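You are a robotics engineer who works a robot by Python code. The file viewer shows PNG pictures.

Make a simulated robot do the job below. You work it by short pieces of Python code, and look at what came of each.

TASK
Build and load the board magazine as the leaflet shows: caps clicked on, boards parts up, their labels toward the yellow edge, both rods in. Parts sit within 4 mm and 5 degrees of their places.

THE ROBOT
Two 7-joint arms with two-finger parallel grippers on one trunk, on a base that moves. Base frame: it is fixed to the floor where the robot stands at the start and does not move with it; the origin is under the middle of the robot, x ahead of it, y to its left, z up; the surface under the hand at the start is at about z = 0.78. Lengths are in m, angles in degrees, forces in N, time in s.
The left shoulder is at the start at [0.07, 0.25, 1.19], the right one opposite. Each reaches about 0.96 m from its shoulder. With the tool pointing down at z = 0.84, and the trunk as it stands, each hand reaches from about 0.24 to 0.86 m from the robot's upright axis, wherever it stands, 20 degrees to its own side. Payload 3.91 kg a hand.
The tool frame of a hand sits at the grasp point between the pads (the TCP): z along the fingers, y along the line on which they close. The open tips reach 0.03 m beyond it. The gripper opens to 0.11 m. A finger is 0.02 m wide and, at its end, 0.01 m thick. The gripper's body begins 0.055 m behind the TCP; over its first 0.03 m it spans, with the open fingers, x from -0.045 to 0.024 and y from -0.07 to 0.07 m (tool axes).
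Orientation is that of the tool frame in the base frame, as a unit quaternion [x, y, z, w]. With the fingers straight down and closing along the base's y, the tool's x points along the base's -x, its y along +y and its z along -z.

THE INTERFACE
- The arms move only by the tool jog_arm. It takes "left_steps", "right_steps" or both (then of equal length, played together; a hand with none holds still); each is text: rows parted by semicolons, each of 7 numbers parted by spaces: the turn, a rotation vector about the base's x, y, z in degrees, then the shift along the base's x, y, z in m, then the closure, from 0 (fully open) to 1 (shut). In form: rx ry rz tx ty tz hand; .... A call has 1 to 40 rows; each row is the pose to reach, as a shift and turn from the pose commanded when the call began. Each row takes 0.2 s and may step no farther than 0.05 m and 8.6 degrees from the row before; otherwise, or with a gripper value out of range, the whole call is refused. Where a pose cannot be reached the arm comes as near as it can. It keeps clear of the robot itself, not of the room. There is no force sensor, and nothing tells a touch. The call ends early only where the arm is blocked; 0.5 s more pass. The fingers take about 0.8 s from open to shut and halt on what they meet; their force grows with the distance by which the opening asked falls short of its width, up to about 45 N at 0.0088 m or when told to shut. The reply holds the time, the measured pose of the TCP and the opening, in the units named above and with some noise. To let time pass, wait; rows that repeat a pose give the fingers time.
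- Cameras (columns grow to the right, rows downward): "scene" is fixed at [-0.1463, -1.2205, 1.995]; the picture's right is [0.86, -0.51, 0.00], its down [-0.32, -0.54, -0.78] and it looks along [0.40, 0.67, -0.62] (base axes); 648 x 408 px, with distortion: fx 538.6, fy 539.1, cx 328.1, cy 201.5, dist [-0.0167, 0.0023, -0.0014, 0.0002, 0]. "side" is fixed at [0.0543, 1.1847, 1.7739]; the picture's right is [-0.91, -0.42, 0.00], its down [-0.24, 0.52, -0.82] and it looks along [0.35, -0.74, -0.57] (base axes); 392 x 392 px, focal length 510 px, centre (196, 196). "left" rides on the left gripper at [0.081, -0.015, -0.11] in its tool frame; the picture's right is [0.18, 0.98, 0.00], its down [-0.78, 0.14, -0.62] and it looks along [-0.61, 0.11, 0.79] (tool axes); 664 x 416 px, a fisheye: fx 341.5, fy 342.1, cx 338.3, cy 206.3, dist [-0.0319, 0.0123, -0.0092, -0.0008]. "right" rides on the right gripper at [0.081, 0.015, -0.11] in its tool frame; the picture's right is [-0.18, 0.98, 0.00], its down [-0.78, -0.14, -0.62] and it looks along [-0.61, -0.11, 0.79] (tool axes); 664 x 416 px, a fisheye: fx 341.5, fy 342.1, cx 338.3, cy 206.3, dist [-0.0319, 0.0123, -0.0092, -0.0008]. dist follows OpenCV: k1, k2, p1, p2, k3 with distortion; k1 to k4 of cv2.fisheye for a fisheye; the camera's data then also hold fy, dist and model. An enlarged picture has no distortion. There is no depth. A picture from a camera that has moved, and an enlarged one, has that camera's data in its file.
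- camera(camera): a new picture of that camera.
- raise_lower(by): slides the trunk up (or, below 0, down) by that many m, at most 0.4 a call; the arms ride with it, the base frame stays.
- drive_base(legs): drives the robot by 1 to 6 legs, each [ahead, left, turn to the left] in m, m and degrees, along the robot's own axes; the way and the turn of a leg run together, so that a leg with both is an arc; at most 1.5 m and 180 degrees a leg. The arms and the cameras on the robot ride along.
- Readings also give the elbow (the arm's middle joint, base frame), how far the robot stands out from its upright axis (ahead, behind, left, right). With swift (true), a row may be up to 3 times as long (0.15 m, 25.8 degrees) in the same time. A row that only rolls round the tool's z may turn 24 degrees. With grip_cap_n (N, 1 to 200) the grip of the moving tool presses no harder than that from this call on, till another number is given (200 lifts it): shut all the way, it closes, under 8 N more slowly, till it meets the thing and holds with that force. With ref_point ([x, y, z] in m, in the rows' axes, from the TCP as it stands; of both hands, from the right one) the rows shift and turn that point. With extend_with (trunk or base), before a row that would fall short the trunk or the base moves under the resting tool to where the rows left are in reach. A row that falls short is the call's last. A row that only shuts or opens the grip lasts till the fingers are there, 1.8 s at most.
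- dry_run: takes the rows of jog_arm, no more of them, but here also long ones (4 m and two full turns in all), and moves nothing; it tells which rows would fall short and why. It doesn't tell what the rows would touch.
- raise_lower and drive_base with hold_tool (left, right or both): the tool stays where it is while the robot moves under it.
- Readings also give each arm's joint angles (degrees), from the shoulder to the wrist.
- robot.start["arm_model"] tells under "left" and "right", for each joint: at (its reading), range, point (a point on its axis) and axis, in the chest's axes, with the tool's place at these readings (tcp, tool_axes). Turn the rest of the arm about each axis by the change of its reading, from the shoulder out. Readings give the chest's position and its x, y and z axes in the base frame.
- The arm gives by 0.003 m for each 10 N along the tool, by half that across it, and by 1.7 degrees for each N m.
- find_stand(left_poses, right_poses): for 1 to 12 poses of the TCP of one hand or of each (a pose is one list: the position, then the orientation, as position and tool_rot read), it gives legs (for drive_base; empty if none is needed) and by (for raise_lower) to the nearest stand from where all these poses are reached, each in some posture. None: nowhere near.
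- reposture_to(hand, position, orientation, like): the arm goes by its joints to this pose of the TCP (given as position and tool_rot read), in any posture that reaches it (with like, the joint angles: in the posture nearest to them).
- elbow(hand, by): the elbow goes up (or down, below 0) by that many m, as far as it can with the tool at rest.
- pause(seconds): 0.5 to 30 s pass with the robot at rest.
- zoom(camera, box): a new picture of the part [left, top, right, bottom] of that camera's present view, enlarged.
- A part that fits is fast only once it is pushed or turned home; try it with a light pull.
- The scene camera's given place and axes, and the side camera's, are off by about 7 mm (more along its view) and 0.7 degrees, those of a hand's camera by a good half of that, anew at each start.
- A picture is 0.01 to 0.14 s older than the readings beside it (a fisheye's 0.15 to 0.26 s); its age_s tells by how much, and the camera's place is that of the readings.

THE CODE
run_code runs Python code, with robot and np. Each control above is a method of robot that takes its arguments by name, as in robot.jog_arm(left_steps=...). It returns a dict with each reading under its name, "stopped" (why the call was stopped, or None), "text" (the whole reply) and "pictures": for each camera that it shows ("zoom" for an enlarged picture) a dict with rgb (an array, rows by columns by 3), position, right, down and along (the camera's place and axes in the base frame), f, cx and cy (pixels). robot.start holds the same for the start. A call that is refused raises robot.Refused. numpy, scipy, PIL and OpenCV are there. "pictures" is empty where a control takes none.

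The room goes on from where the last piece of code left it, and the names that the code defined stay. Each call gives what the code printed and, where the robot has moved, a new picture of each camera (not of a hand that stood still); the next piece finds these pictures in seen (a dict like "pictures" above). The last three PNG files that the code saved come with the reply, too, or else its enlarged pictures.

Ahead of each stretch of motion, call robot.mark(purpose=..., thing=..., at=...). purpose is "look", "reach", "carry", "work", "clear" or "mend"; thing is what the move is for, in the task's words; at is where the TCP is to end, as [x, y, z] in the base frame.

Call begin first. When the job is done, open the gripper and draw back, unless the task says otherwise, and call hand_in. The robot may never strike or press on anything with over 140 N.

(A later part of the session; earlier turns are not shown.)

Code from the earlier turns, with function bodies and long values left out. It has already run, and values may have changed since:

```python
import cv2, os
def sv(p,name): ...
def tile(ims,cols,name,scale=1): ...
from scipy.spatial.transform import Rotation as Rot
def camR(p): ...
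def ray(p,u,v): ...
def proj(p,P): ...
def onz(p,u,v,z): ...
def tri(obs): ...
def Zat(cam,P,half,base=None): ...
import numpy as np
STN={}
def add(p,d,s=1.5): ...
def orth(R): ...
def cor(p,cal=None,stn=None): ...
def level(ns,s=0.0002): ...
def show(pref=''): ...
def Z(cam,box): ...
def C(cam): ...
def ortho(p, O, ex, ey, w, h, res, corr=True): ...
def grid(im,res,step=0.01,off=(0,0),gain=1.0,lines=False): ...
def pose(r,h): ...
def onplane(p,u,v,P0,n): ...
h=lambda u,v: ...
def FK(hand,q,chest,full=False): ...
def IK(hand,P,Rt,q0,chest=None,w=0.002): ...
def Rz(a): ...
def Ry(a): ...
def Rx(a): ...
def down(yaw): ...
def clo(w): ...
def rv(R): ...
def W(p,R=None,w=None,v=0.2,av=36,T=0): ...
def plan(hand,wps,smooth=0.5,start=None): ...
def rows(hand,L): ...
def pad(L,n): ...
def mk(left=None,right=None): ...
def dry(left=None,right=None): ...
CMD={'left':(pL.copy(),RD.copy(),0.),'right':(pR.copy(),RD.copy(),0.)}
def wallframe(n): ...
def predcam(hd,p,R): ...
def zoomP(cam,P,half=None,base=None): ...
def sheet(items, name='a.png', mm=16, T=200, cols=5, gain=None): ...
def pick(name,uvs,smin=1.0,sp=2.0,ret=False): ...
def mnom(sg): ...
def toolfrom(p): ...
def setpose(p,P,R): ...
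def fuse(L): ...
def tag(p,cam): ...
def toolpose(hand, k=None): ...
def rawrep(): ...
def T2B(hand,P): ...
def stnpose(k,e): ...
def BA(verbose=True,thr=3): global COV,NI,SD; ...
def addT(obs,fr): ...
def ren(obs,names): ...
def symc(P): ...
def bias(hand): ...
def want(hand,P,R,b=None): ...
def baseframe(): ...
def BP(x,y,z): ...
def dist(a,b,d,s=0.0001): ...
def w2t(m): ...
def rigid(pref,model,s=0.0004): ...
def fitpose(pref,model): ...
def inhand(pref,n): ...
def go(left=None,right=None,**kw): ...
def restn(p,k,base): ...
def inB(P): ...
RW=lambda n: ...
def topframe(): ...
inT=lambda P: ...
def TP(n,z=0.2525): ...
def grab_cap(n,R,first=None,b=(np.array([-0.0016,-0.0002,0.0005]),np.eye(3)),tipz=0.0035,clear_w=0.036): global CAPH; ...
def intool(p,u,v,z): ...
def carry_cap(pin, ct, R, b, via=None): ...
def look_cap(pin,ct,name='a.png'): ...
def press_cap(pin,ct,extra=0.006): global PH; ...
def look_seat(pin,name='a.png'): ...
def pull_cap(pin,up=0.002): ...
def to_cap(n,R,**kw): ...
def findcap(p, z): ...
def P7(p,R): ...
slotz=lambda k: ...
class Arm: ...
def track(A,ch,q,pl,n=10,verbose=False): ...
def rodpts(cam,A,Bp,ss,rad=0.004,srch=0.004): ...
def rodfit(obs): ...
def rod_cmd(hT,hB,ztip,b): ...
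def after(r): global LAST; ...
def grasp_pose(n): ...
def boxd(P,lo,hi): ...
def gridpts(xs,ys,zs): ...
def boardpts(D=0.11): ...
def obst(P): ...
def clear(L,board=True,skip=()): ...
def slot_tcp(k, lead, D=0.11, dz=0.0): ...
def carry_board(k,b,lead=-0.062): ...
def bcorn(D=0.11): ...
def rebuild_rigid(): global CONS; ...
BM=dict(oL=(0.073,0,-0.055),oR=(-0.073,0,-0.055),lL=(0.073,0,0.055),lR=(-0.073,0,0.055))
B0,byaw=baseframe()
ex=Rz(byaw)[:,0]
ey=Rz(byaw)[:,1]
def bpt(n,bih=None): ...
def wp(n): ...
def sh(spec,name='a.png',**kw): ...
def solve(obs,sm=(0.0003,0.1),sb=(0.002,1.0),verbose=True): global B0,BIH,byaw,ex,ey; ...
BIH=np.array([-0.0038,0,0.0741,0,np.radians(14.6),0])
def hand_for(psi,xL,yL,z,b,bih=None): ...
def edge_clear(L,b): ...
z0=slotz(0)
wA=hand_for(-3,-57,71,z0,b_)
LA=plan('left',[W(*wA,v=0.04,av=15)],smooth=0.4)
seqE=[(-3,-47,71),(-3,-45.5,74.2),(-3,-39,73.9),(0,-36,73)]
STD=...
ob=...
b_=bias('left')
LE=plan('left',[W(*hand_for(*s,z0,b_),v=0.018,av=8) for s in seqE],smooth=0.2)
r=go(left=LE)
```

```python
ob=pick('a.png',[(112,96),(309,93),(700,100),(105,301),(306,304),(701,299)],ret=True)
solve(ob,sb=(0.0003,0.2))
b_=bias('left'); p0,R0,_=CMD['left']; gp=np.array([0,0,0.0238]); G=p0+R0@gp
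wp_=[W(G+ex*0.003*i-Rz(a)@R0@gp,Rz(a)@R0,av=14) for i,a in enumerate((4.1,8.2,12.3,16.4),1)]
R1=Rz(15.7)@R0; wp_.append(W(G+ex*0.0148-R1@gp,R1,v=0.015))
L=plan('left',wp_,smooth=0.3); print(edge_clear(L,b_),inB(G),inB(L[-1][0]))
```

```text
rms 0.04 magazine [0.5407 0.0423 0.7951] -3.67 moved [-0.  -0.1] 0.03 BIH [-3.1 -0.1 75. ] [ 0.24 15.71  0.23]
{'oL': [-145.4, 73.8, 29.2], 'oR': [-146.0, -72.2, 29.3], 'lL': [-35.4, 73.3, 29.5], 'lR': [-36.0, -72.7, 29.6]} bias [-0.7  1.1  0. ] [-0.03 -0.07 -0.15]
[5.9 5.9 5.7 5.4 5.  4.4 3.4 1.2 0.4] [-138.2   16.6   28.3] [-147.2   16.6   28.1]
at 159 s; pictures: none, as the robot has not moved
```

```python
def pitch(a): return Rot.from_rotvec(ey*np.radians(a)).as_matrix()
G=G+[0,0,-0.0006]
wp_=[]
for s in (0.25,0.5,0.75,1):
    R1=pitch(15*s)@Rz(15.9*s)@R0; wp_.append(W(G+ex*0.016*s-R1@gp,R1,av=12))
L=plan('left',wp_,smooth=0.3); print(edge_clear(L,b_),R1.round(2))
print([round(min(((p+b_[0]+R@np.array([x,-0.0555,-0.055]))[2]-B0[2])*1000 for x in(-.024,.024)),1) for p,R,_ in L])
robot.mark(purpose='mend',thing='green board',at=L[-1][0].tolist())
r=go(left=L,grip_cap_n=4); C('left'); print(r['chest position'])
def bw(n,lead,k): m=BM[n]; return BP(lead-0.055+m[2],m[0],slotz(k)+0.0003)
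sheet([(c,n,bw(n,-0.0197,0)) for c in('right','side') for n in('oL','oR')]+[('right','b_cFR',wp('b_cFR')),('side','b_cFL',wp('b_cFL'))],'a.png',mm=24,cols=6)
sv(Z('right',[385,40,515,170]),'b.png'); sv(Z('side',[215,200,305,290]),'c.png')
```

```text
[ 6.3  7.2  8.2  9.   9.7 10.3 10.7 11.  11.1 11.2 10.9] [[ 0.06  0.25  0.97]
 [ 1.   -0.02 -0.06]
 [-0.    0.97 -0.25]]
[np.float64(-27.1), np.float64(-25.6), np.float64(-23.7), np.float64(-21.6), np.float64(-19.3), np.float64(-17.0), np.float64(-14.5), np.float64(-12.0), np.float64(-9.5), np.float64(-7.1), np.float64(-6.1)]
left t 161.3 at [0.397  0.0685 0.8288] err mm [0.2 0.3 0. ] deg [-0.04 -0.3  -0.08] w 0.0041 q [43.8, 26.0, -101.4, 93.3, -38.8, -74.3, 21.8]
[-0.1647, -0.0008, 1.3102]
at 161 s; pictures: scene, left, side, a.png, b.png, c.png
```

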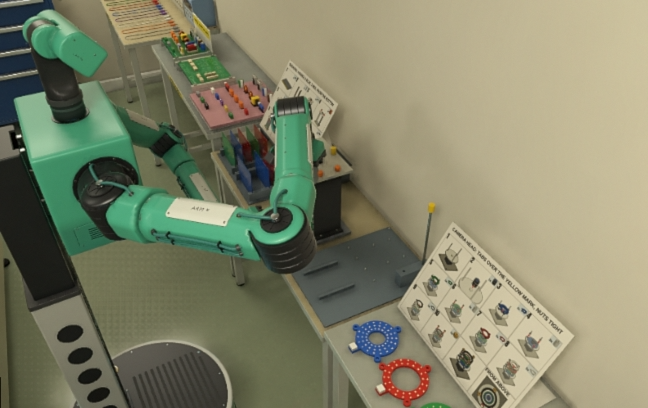

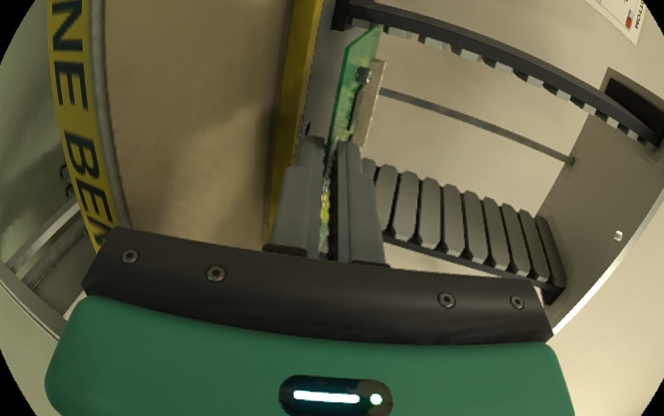

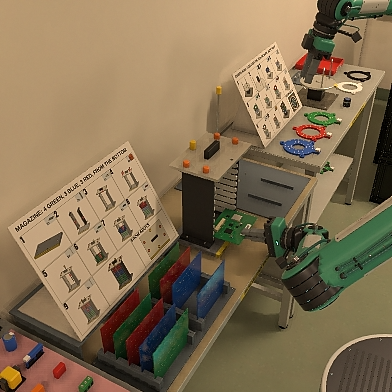

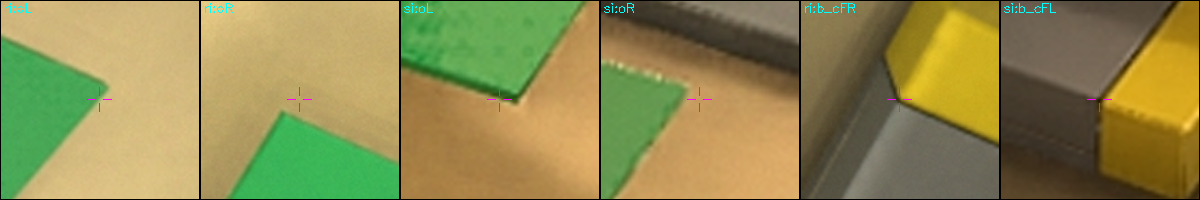

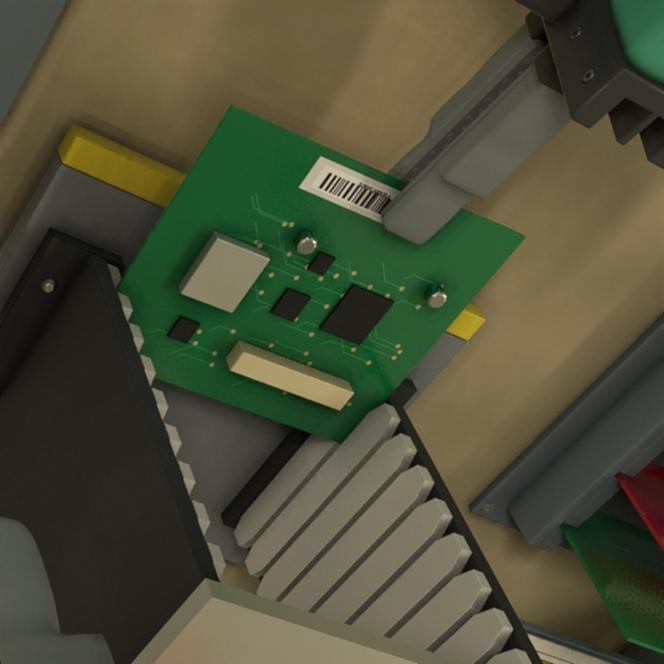

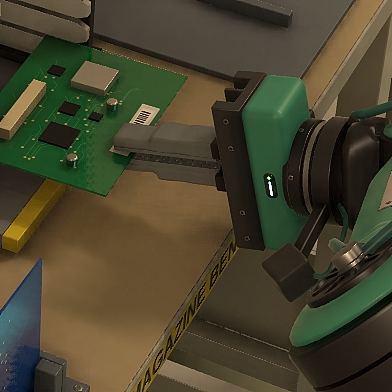

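```python
def outer(ob):
    # triangulate the two outer corners; static points first fix the right camera's stop
    st=[o for o in ob if o[0] not in BM]
    if st: solve(st,verbose=False)
    res={}
    for n in('oL','oR'):
        oo=[(cor(o[1]),o[2],o[3]) for o in ob if o[0]==n]
        if len(oo)>1: X,e=tri(oo); res[n]=inB(X); print(n,inB(X),e)
    return res
ob=pick('a.png',[(109,88),(282,113),(517,95),(688,88),(899,99),(1100,99)],ret=True)
res=outer(ob); c=(res['oL']+res['oR'])/2
p0,R0,_=CMD['left']
dx=(-54.5-c[0])/1000; dy=-(c[1]+0.0)/1000; print(dx,dy)
end=p0+ex*dx+ey*dy
robot.mark(purpose='work',thing='green board',at=end.tolist())
r=go(left=plan('left',[W(p0+ex*0.008+ey*dy,v=0.025),W(end-ex*0.012,v=0.045),W(end,v=0.025)],smooth=0.3)); C('left'); print(r['chest position'])
def check_in(k,name='a.png'):
    sheet([(c,n,bw(n,0.055,k)) for c in('right','side') for n in('oL','oR')]+[('right','b_cFR',wp('b_cFR')),('side','b_cFL',wp('b_cFL')),('left','oL',bw('oL',0.055,k))],name,mm=24,cols=4)
check_in(0); sv(Z('right',[385,40,515,170]),'b.png')
```

```text
oL [-131.5   72.3   29.2] [0.1, 0.1]
oR [-127.7  -74.    28.6] [0.0, 0.0]
0.0751 0.0008500000000000015
left t 164.1 at [0.472  0.0639 0.8299] err mm [ 0.2 -0.3  1.1] deg [ 0.09 -0.08  0.02] w 0.0041 q [48.3, 22.5, -99.9, 83.3, -34.6, -66.2, 23.1]
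[-0.1636, -0.0012, 1.3093]
at 164 s; pictures: scene, left, side, a.png, b.png
```

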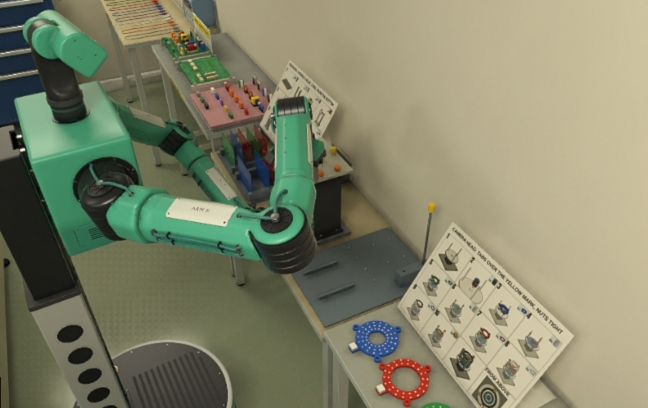

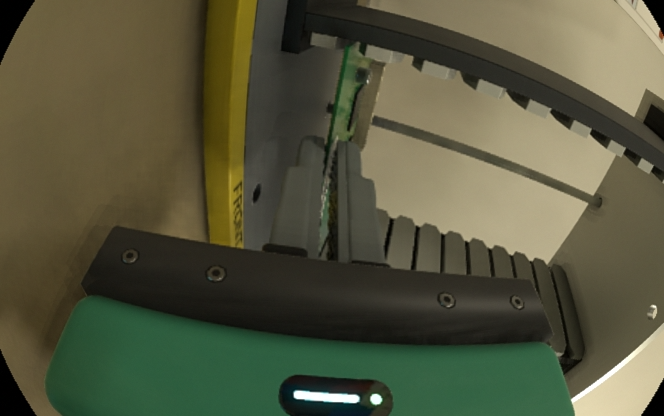

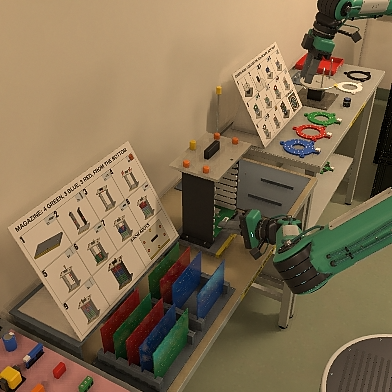

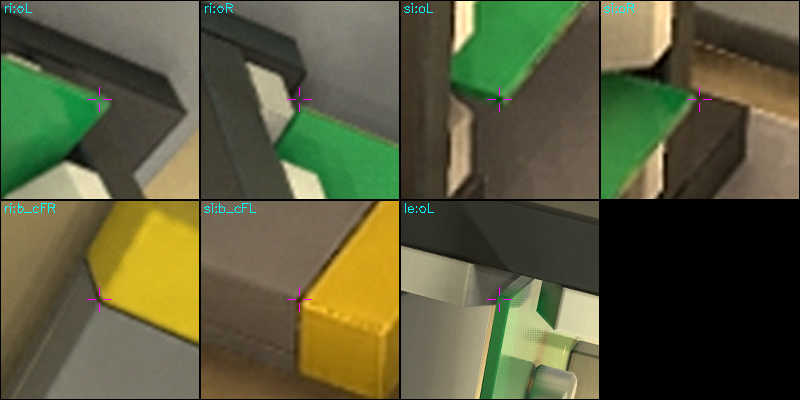

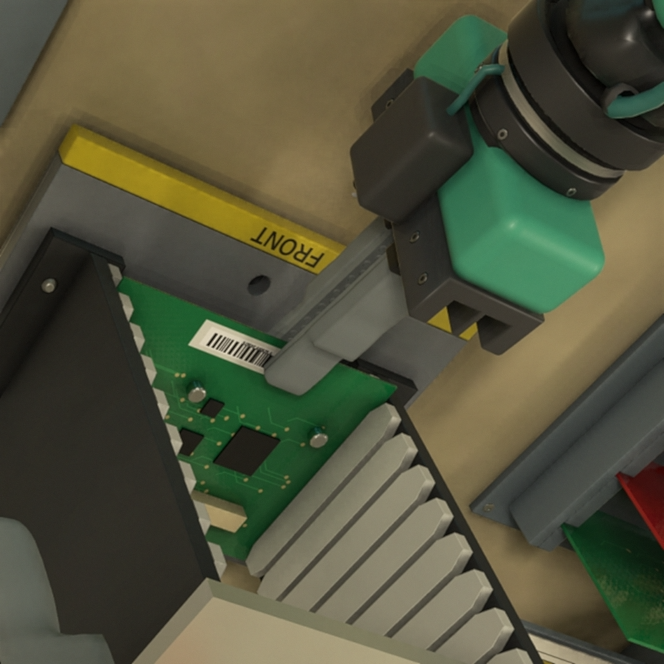

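```python
ob=pick('a.png',[(110,103),(298,108),(505,94),(696,96),(102,302),(299,299)],ret=True); res=outer(ob)
BITE=0.012
def to_board(n,b=(np.array([0.0005,-0.0003,0.0005]),np.eye(3))):
    p0,R0,_=CMD['left']; g,R=grasp_pose(n); Pg,Rg=want('left',g,R,b)
    rr=Rot.from_matrix(Rg@R0.T).as_rotvec(); Rf=lambda s:Rot.from_rotvec(rr*s).as_matrix()@R0
    back=p0-R0[:,2]*0.03
    out=back-ex*0.03+[0,0.02,0.035 if p0[2]<0.9 else 0]
    via=np.array([0.385,0.5*(0.09+Pg[1]) if Pg[1]<0.45 else 0.27,max(0.985,p0[2])])
    st=(p0,R0,clo(0.011))
    L=plan('left',[W(back,v=0.07),W(out,Rf(0.08),0.016,v=0.15,av=40),W(via,Rf(0.56),v=0.22,av=40),W(Pg+[0,0,0.05],Rg,v=0.2,av=40),W(Pg,v=0.06)],start=st)
    return st,L,g
def fetch(n,prev,cur):
    st,L,g=to_board(n); clear(L,board=False)
    robot.mark(purpose='clear',thing=prev+' board',at=L[2][0].tolist())
    go(left=[st],quiet=True,grip_cap_n=15)
    robot.mark(purpose='reach',thing=cur+' board',at=g.tolist())
    r=go(left=L+[(L[-1][0],L[-1][1],1.0)])
    return r
st,L,g=to_board('A4'); clear(L,board=False); dry(left=L)
for l in L: print(l[0].round(3),round(np.degrees(np.arccos(np.clip(-l[1][2,2],-1,1)))),end='; ')
```

```text
oL [-55.8  73.1  29.5] [0.0, 0.0]
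oR [-54.4 -73.1  28.6] [0.1, 0.1]
21 rows; clearances mm: {('fing', 'base'): (9, 0), ('fing', 'table'): (21, 0), ('hous', 'table'): (6, 0), ('fing', 'leaf'): (25, 20)}
21 rows: every row is in reach
[0.469 0.064 0.829] 75; [0.461 0.065 0.831] 75; [0.449 0.067 0.837] 75; [0.434 0.073 0.848] 73; [0.42  0.087 0.866] 70; [0.41  0.108 0.887] 64; [0.403 0.135 0.911] 57; [0.397 0.163 0.935] 49; [0.392 0.191 0.959] 41; [0.395 0.218 0.975] 34; [0.413 0.244 0.981] 28; [0.441 0.269 0.977] 21; [0.47  0.294 0.973] 15; [0.499 0.318 0.969] 9; [0.525 0.34  0.964] 4; [0.538 0.351 0.956] 1; [0.541 0.354 0.945] 0; [0.541 0.354 0.934] 0; [0.541 0.354 0.923] 0; [0.541 0.354 0.916] 0; [0.541 0.354 0.913] 0;
at 164 s; pictures: scene, side
```

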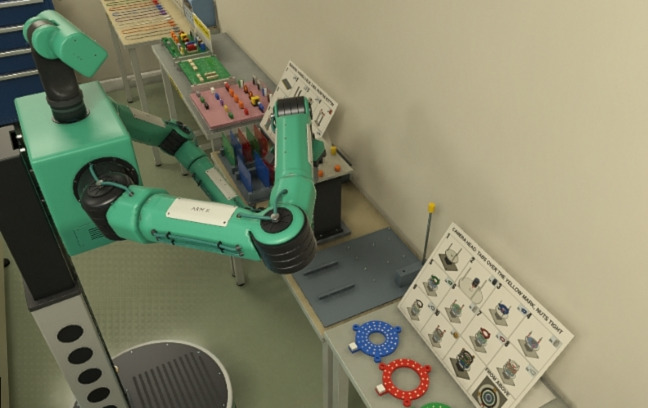

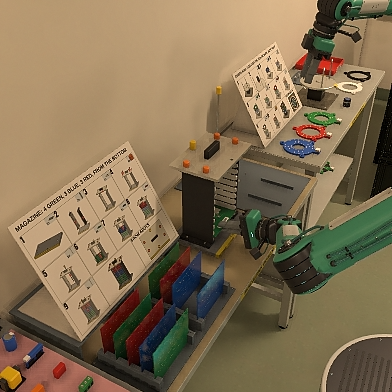

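```python
r=fetch('A4','green','green')
sv(Z('left',[230,0,450,220]),'a.png'); check_in(0,'b.png')
```

```text
21 rows; clearances mm: {('fing', 'base'): (9, 0), ('fing', 'table'): (21, 0), ('hous', 'table'): (6, 0), ('fing', 'leaf'): (25, 20)}
left t 170.5 at [0.5418 0.3537 0.9122] err mm [ 0.3 -0.2 -0.9] deg [0.01 0.32 0.08] w 0.0006 q [73.7, 38.9, -93.2, 62.9, 84.6, -72.5, -68.7]
at 171 s; pictures: scene, left, side, a.png, b.png
```

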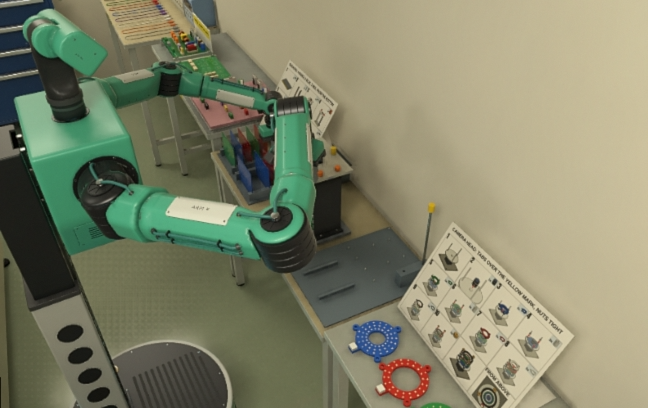

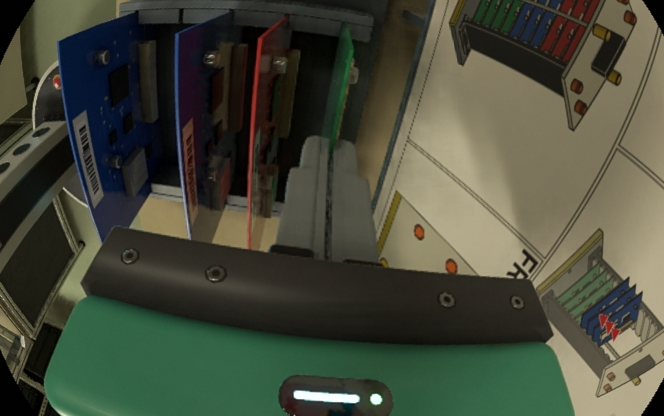

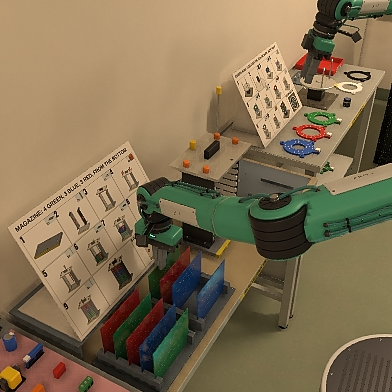

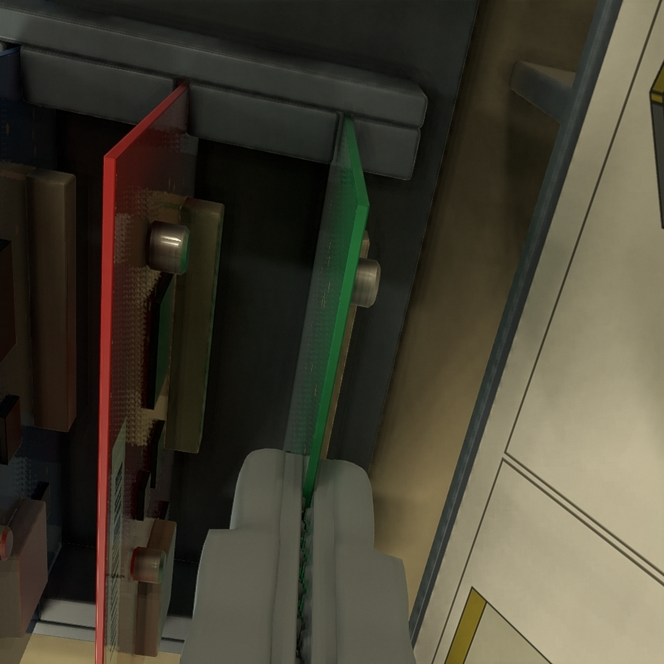

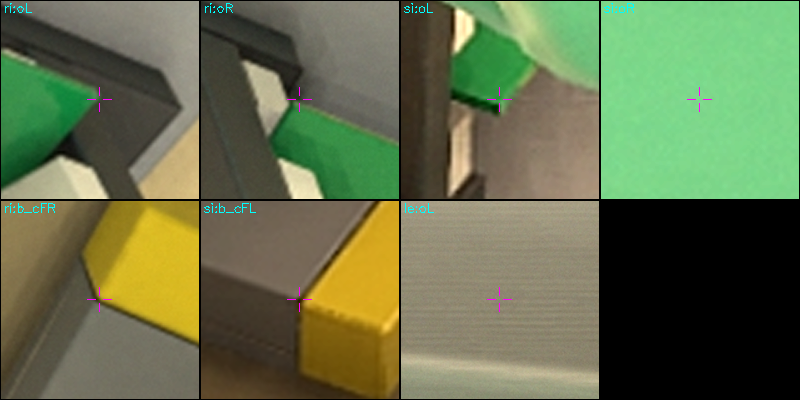

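```python
def carry_board(k,b):
    global BIH
    BIH=np.array([-0.0168,0,0.03-BITE+0.055,0,0,0])
    p0,R0,_=CMD['left']; Pt,Rt_=hand_for(-3,-59,71,slotz(k),b)
    rr=Rot.from_matrix(Rt_@R0.T).as_rotvec(); Rf=lambda s:Rot.from_rotvec(rr*s).as_matrix()@R0
    up=p0+[0,0,0.138]; front=Pt-ex*0.034+[0,0,0.004]
    via=np.array([0.325,0.225,max(1.01,0.5*(front[2]+up[2]))])
    s=0.6 if p0[1]<0.45 else 0.68
    return plan('left',[W(p0+[0,0,0.035],v=0.08),W(up,v=0.17),W(via,Rf(s),v=0.22,av=40),W(front,Rt_,v=0.2,av=40),W(Pt,v=0.06)]),Pt
bi=(np.array([-0.0005,-0.0005,0.0003]),Rot.from_rotvec(np.radians([0.15,0.1,0.1])).as_matrix())
def bring(k,col):
    L,tgt=carry_board(k,bi); clear(L)
    robot.mark(purpose='carry',thing=col+' board',at=tgt.tolist())
    r=go(left=L); C('left'); sh(STD,mm=24,cols=6); return r
L,tgt=carry_board(1,bi); clear(L); rr_=dry(left=L)
if 'every row' in rr_['text']: r=bring(1,'green')
```

```text
23 rows; clearances mm: {('fing', 'leaf'): (26, 0), ('board', 'table'): (6, 0), ('board', 'leaf'): (18, 2), ('board', 'rack'): (13, 6), ('board', 'wallL'): (9, 22), ('board', 'wallR'): (16, 22)}
23 rows: every row is in reach
23 rows; clearances mm: {('fing', 'leaf'): (26, 0), ('board', 'table'): (6, 0), ('board', 'leaf'): (18, 2), ('board', 'rack'): (13, 6), ('board', 'wallL'): (9, 22), ('board', 'wallR'): (16, 22)}
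left t 175.6 at [0.3524 0.0756 0.8453] err mm [-0.8 -0.9  0.5] deg [-0.12  0.04 -0.  ] w 0.0006 q [39.2, 28.1, -103.5, 94.5, -58.9, -80.5, 27.2]
at 176 s; pictures: scene, left, side, a.png
```

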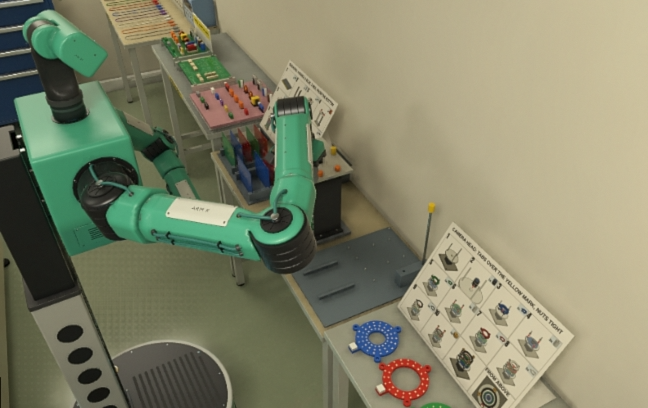

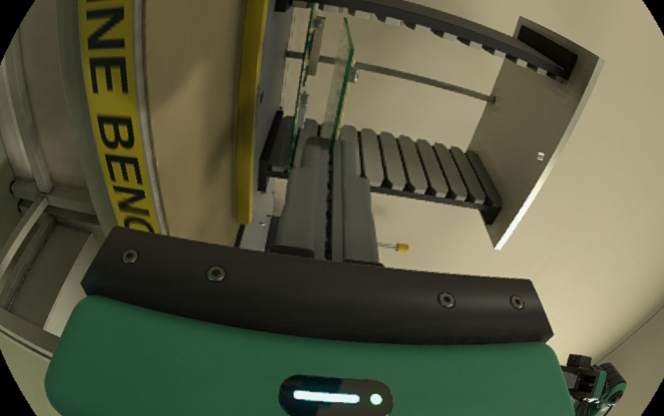

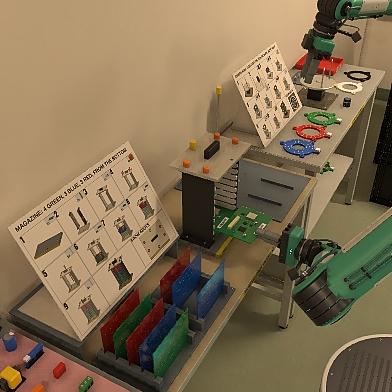

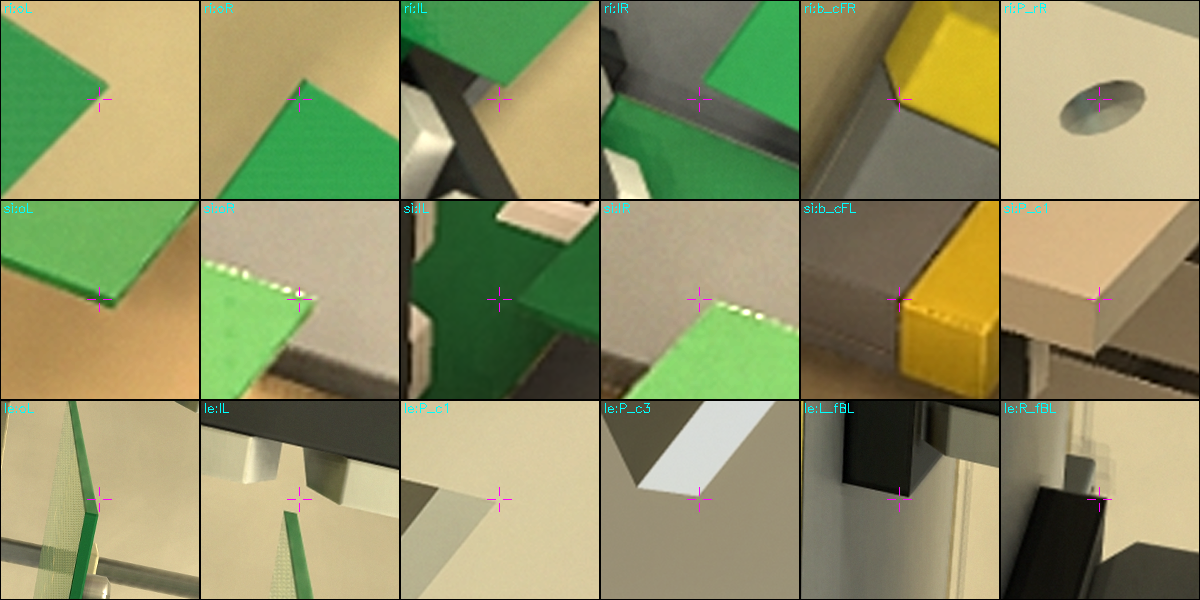

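```python
def edge_sig():
    # where the board's near outer corner shows in the left camera, for a slip check
    return Z('left',[330,20,390,80])
def shift(a,b):
    ga,gb=[cv2.GaussianBlur(p['rgb'].astype(np.float32),(0,0),1.2) for p in(a,b)]
    q=cor(a); u,v=proj(q,stnpose(a['stn'],STN.get(a['stn'],np.zeros(6)))[0]+stnpose(a['stn'],STN.get(a['stn'],np.zeros(6)))[1]@bpt('oL'))[0]
    u,v=int(u),int(v); f=lambda g:(g.max(2)-g.min(2))/(g.max(2)+8)
    t=f(ga)[max(v-90,0):v+90,u-60:u+40]; m=cv2.matchTemplate(f(gb),t,cv2.TM_CCOEFF_NORMED); _,sc,_,loc=cv2.minMaxLoc(m)
    return np.array([loc[0]-(u-60),loc[1]-max(v-90,0)])*0.11/q['f']*1000,sc
def insert(k,col,depth=0.0555):
    b_=bias('left'); z=slotz(k); a=edge_sig()
    seq=[(-3,-47,71),(-3,-45,74.2),(-3,-37,73.9),(0,-31,73)]
    LE=plan('left',[W(*hand_for(*s,z,b_),v=0.022,av=9) for s in seq],smooth=0.2)
    Pe,Re_=hand_for(0,depth*1000,73,z,b_)
    robot.mark(purpose='work',thing=col+' board',at=Pe.tolist())
    r=go(left=LE); b=edge_sig(); s,sc=shift(a,b); err=(pose(r,'left')[0]-CMD['left'][0]-b_[0])*1000
    print('slip mm',s.round(2),round(sc,2),'dev',err.round(1))
    if np.abs(s).max()>0.7 or np.linalg.norm(err)>3:
        tile([a['rgb'],b['rgb']],2,'a.png'); sv(Z('right',[385,40,515,170]),'b.png'); print('NOT FED'); return r
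    r=go(left=plan('left',[W(Pe-ex*0.012,Re_,v=0.06),W(Pe,v=0.03)],smooth=0.3)); C('left')
    check_in(k); sv(Z('right',[385,40,515,170]),'b.png'); return r
ob=pick('a.png',[(108,86),(305,81),(508,87),(705,79),(898,101),(1102,107),(116,299),(316,299),(517,300),(716,300),(900,299),(1097,299),(97,515),(296,513),(493,501),(698,496),(908,496),(1105,499)],ret=True)
solve(ob)
```

```text
rms 0.21 magazine [0.541  0.0422 0.7951] -3.67 moved [ 0.2 -0.1] -0.01 BIH [-18.2   0.   72.2] [ 0.05 -0.01  0.04]
{'oL': [-170.6, 75.1, 50.8], 'oR': [-178.6, -70.7, 51.1], 'lL': [-60.8, 69.0, 50.8], 'lR': [-68.8, -76.7, 51.1]} bias [-1.4 -0.8  0.3] [ 0.08 -0.04 -0.08]
at 176 s; pictures: none, as the robot has not moved
```

```python
r=insert(1,'green')
```

```text
left t 177.9 at [0.3846 0.0708 0.8443] err mm [-1.  -0.5 -0.4] deg [-0.1  -0.03  0.13] w 0.0006 q [40.1, 25.2, -101.4, 89.9, -56.0, -80.2, 27.3]
slip mm [0. 0.] 0.99 dev [ 0.4  0.4 -0.7]
left t 180.8 at [0.4719 0.0652 0.8443] err mm [-0.  -0.5 -0.4] deg [-0.21  0.09  0.13] w 0.0006 q [44.3, 21.1, -98.3, 78.3, -52.9, -71.2, 30.9]
at 181 s; pictures: scene, left, side, a.png, b.png
```

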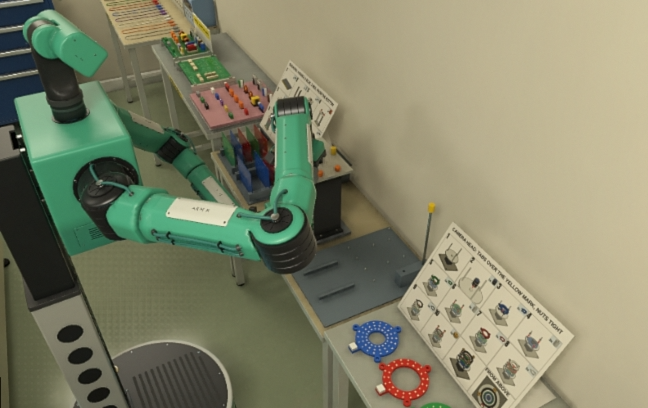

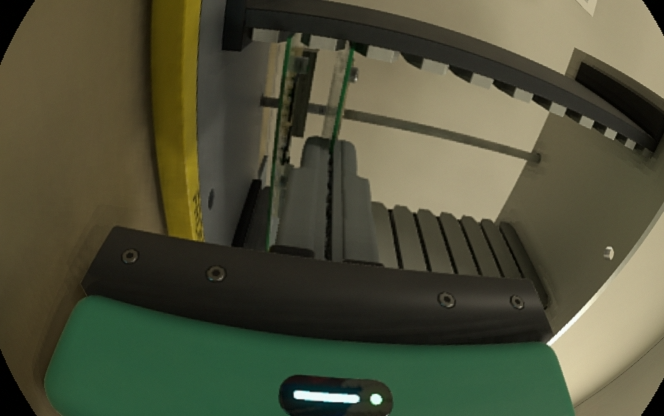

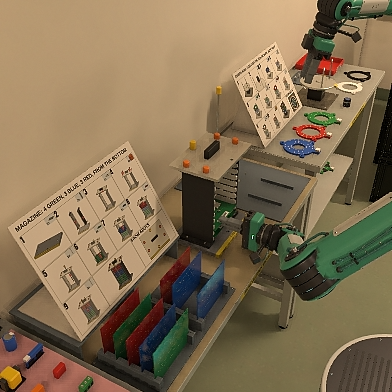

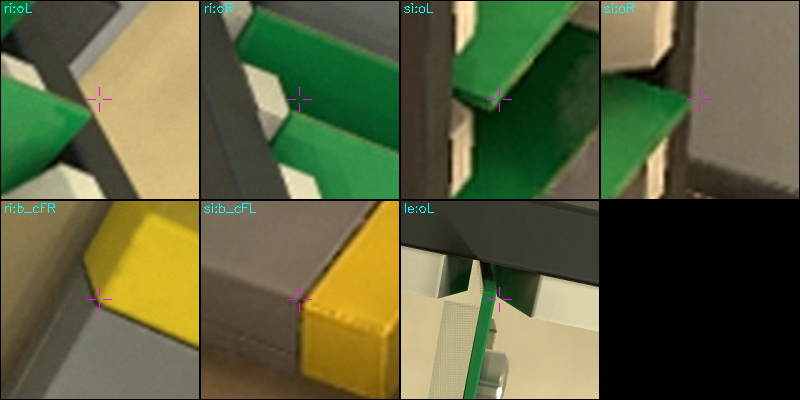

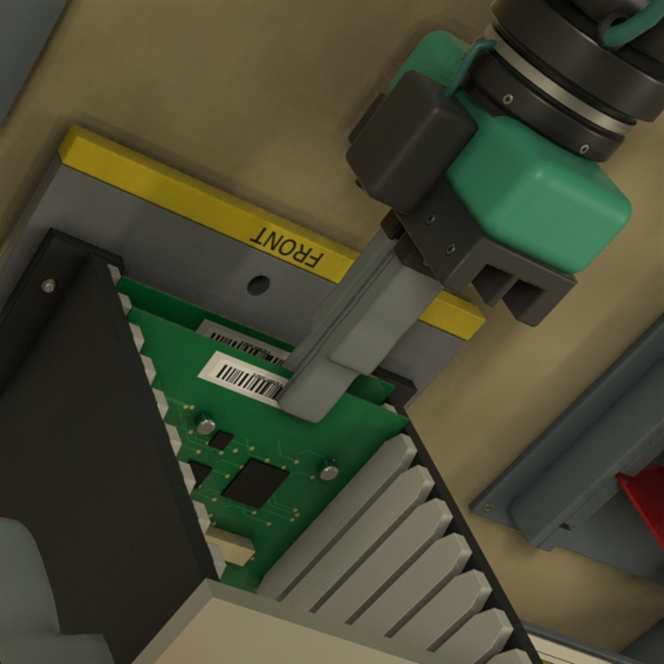

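```python
res=outer(pick('a.png',[(92,114),(291,111),(493,99),(690,99),(100,305),(301,299)],ret=True))
def next_board(n,k,prev,cur):
    st,L,g=to_board(n); rr_=dry(left=L)
    if 'every row' not in rr_['text']: return
    r=fetch(n,prev,cur)
    p=Z('left',[230,0,450,220]); sv(p,'b.png'); check_in(k-1,'c.png')
    if not 0.0003<r['left_grip_width']<0.002: print('GRIP?'); return
    L,tgt=carry_board(k,bi); rr_=dry(left=L)
    if 'every row' in rr_['text']: bring(k,cur)
st,L,g=to_board('B0'); clear(L,board=False)
for l in L: print(l[0].round(3),round(np.degrees(np.arccos(np.clip(-l[1][2,2],-1,1)))),end='; ')
_c=CMD['left']; CMD['left']=L[-1]; L2,_=carry_board(2,bi); clear(L2); CMD['left']=_c
```

```text
oL [-53.8  73.1  50.2] [0.3, 0.3]
oR [-53.6 -73.2  49.7] [0.0, 0.0]
24 rows; clearances mm: {('hous', 'table'): (5, 1), ('cam', 'table'): (26, 1), ('wrist', 'table'): (27, 0)}
[0.469 0.066 0.845] 90; [0.461 0.066 0.845] 90; [0.448 0.069 0.847] 90; [0.434 0.075 0.856] 88; [0.42  0.089 0.873] 84; [0.41  0.112 0.892] 78; [0.404 0.142 0.91 ] 70; [0.399 0.174 0.929] 63; [0.395 0.206 0.947] 55; [0.39  0.238 0.966] 47; [0.388 0.271 0.978] 41; [0.39  0.307 0.982] 34; [0.394 0.345 0.979] 29; [0.398 0.383 0.976] 24; [0.403 0.421 0.973] 18; [0.407 0.46  0.97 ] 13; [0.412 0.498 0.967] 8; [0.416 0.53  0.963] 3; [0.418 0.548 0.955] 1; [0.418 0.552 0.945] 0; [0.418 0.552 0.933] 0; [0.418 0.552 0.922] 0; [0.418 0.552 0.915] 0; [0.418 0.552 0.913] 0; 24 rows; clearances mm: {('board', 'table'): (5, 0), ('board', 'rack'): (11, 6), ('board', 'wallL'): (9, 23), ('board', 'wallR'): (16, 23)}
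at 181 s; pictures: none, as the robot has not moved
```

```python
next_board('B0',2,'green','green')
```

```text
24 rows: every row is in reach
24 rows; clearances mm: {('hous', 'table'): (5, 1), ('cam', 'table'): (26, 1), ('wrist', 'table'): (27, 0)}
left t 187.6 at [0.4176 0.5531 0.914 ] err mm [-0.7  0.7  1.2] deg [-0.16  0.01 -0.11] w 0.0005 q [74.8, 65.1, -99.7, 76.5, 89.1, -65.6, -81.7]
24 rows: every row is in reach
24 rows; clearances mm: {('board', 'table'): (5, 0), ('board', 'rack'): (11, 6), ('board', 'wallL'): (9, 23), ('board', 'wallR'): (16, 23)}
left t 192.8 at [0.3532 0.0766 0.8669] err mm [-0.2  0.3  0.1] deg [-0.18 -0.02  0.16] w 0.0005 q [41.0, 29.2, -103.9, 98.2, -57.2, -81.5, 25.1]
at 193 s; pictures: scene, left, side, b.png, c.png, a.png
```

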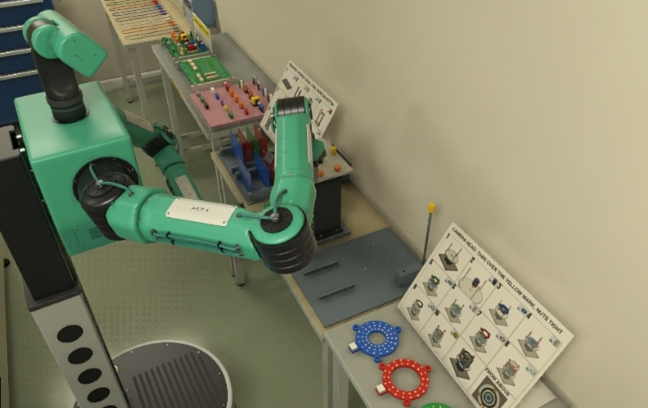

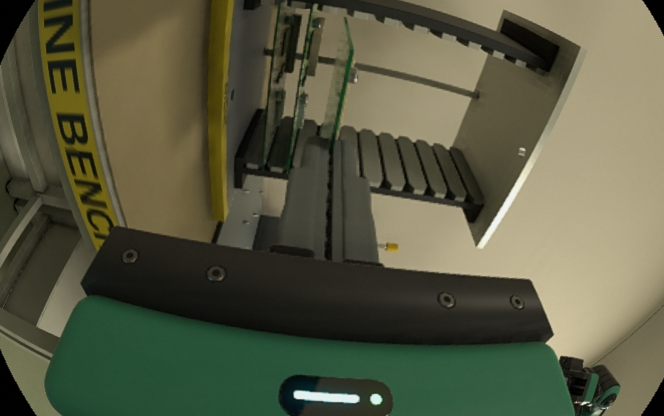

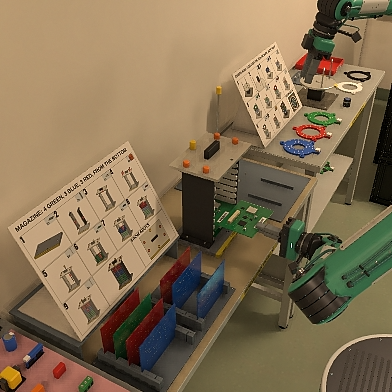

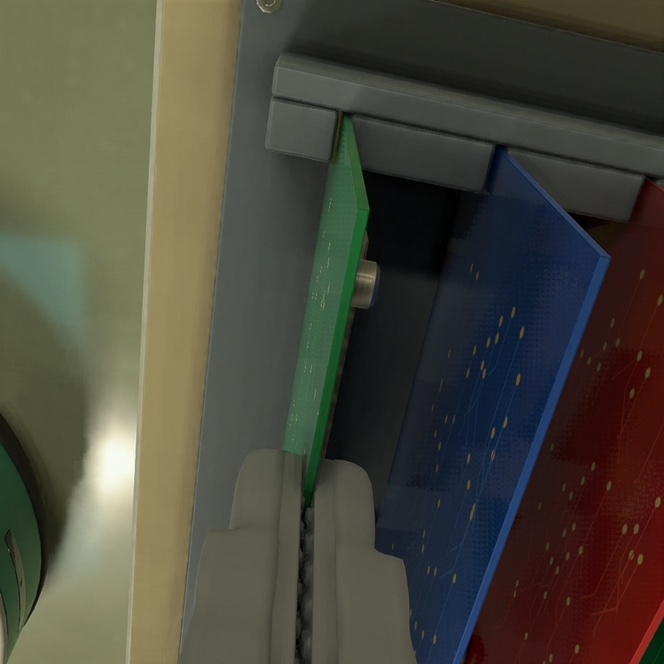

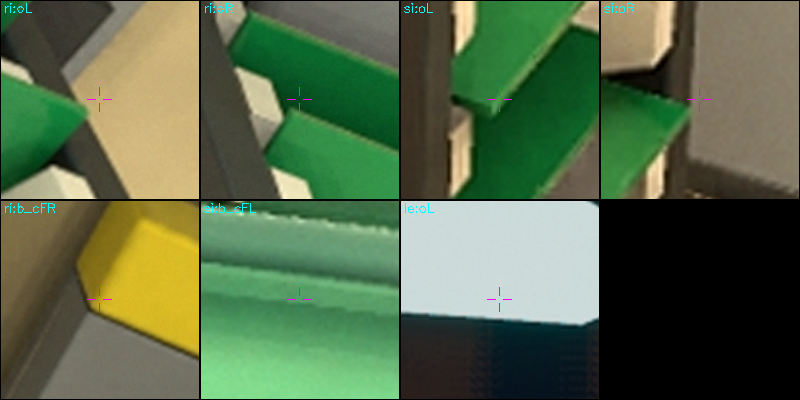

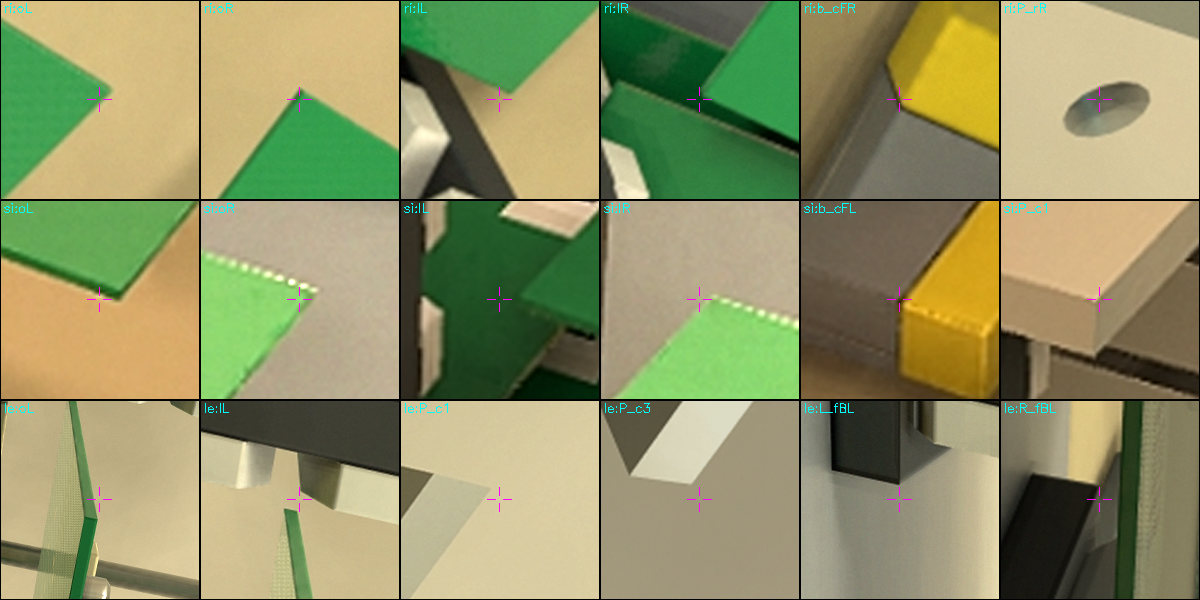

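```python
def fit_insert(uvs,k,col):
    solve(pick('a.png',uvs,ret=True))
    c={n:inB(wp(n)) for n in BM}; z=slotz(k)*1000+0.8
    if abs(c['lL'][1]-71)>5 or max(abs(v[2]-z) for v in c.values())>3: print('CHECK'); return
    return insert(k,col,depth=0.0548)
r=fit_insert([(112,90),(301,90),(512,93),(700,94),(901,106),(1106,109),(122,292),(318,290),(522,295),(715,295),(901,299),(1097,299),(96,519),(296,511),(490,488),(692,484),(899,483),(1098,485)],2,'green')
```

```text
rms 0.2 magazine [0.541  0.0422 0.7951] -3.66 moved [0.1 0.1] -0.01 BIH [-18.1  -0.1  72.8] [0.13 0.39 0.07]
{'oL': [-170.5, 75.2, 72.8], 'oR': [-177.2, -70.6, 73.3], 'lL': [-60.6, 70.1, 72.9], 'lR': [-67.3, -75.7, 73.4]} bias [-1.3 -0.2  0.4] [-0.02  0.04 -0.16]
left t 195.2 at [0.3855 0.0711 0.8664] err mm [ 0.4 -0.  -0.2] deg [ 0.08 -0.18  0.03] w 0.0005 q [41.5, 26.7, -101.2, 93.9, -55.0, -80.5, 24.7]
slip mm [0. 0.] 1.0 dev [ 1.7  0.1 -0.6]
left t 197.6 at [0.4704 0.0675 0.866 ] err mm [-0.3  1.8 -0.6] deg [ 0.02 -0.23  0.09] w 0.0005 q [46.3, 22.5, -99.2, 82.2, -51.1, -72.1, 29.0]
at 198 s; pictures: scene, left, side, a.png, b.png
```

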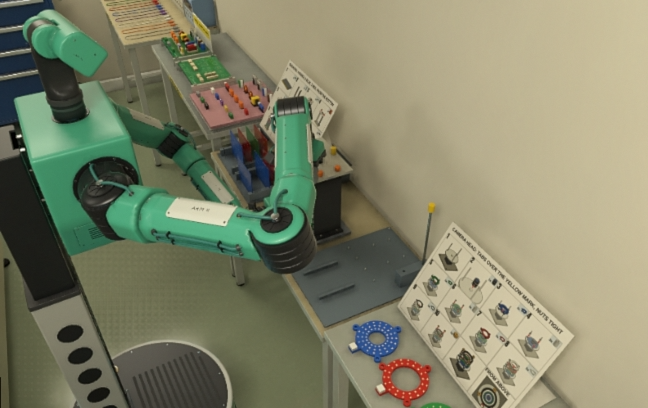

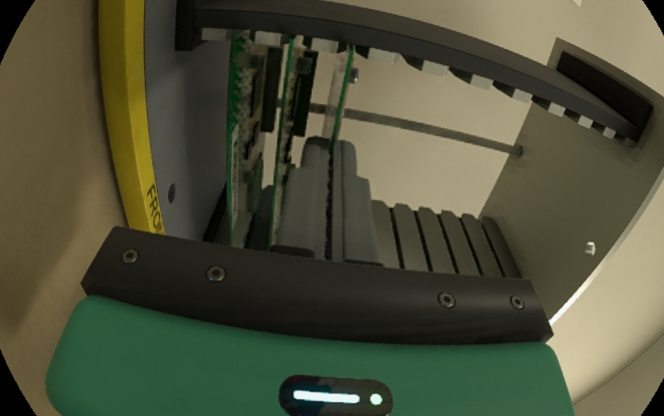

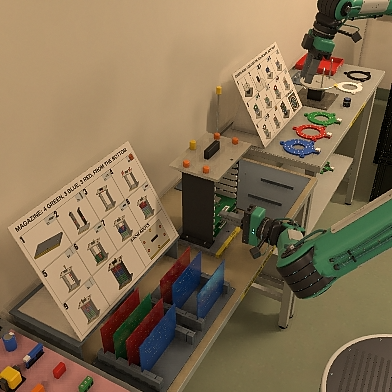

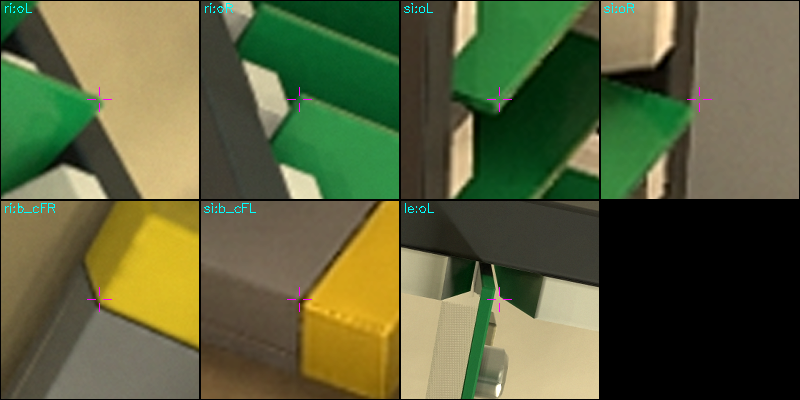

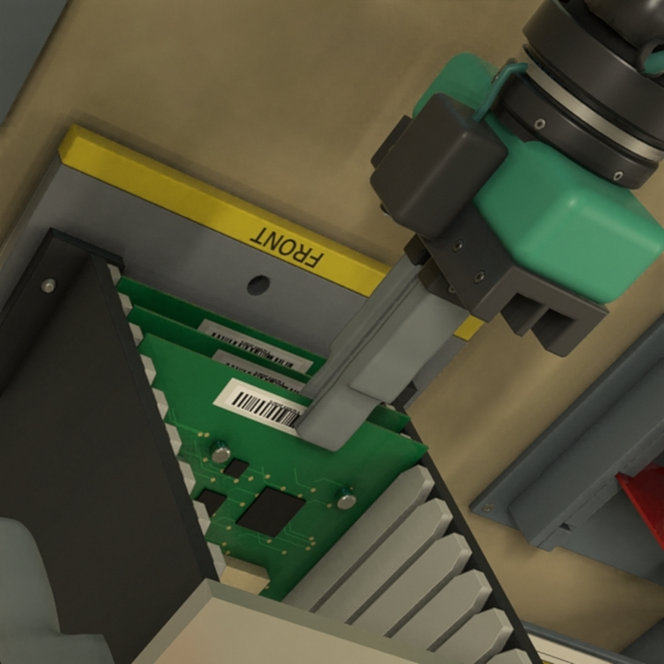

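```python
res=outer(pick('a.png',[(102,102),(302,96),(498,104),(695,106),(100,305),(301,299)],ret=True))
next_board('B3',3,'green','green')
```

```text
oL [-55.   73.4  71.8] [0.1, 0.1]
oR [-55.  -72.6  71.2] [0.5, 0.5]
24 rows: every row is in reach
24 rows; clearances mm: {('hous', 'table'): (27, 1)}
left t 204.9 at [0.5194 0.5466 0.9126] err mm [-0.8  0.9 -0.2] deg [0.09 0.24 0.14] w 0.0006 q [74.1, 48.7, -96.0, 50.7, 93.2, -69.5, -91.7]
24 rows: every row is in reach
24 rows; clearances mm: {('board', 'table'): (5, 0), ('board', 'rack'): (13, 6), ('board', 'wallL'): (9, 23), ('board', 'wallR'): (16, 23)}
left t 210.1 at [0.3533 0.0758 0.8888] err mm [-0.2 -0.5  0. ] deg [-0.21  0.5   0.09] w 0.0006 q [42.2, 30.2, -103.5, 102.0, -55.5, -81.9, 22.5]
at 210 s; pictures: scene, left, side, b.png, c.png, a.png
```

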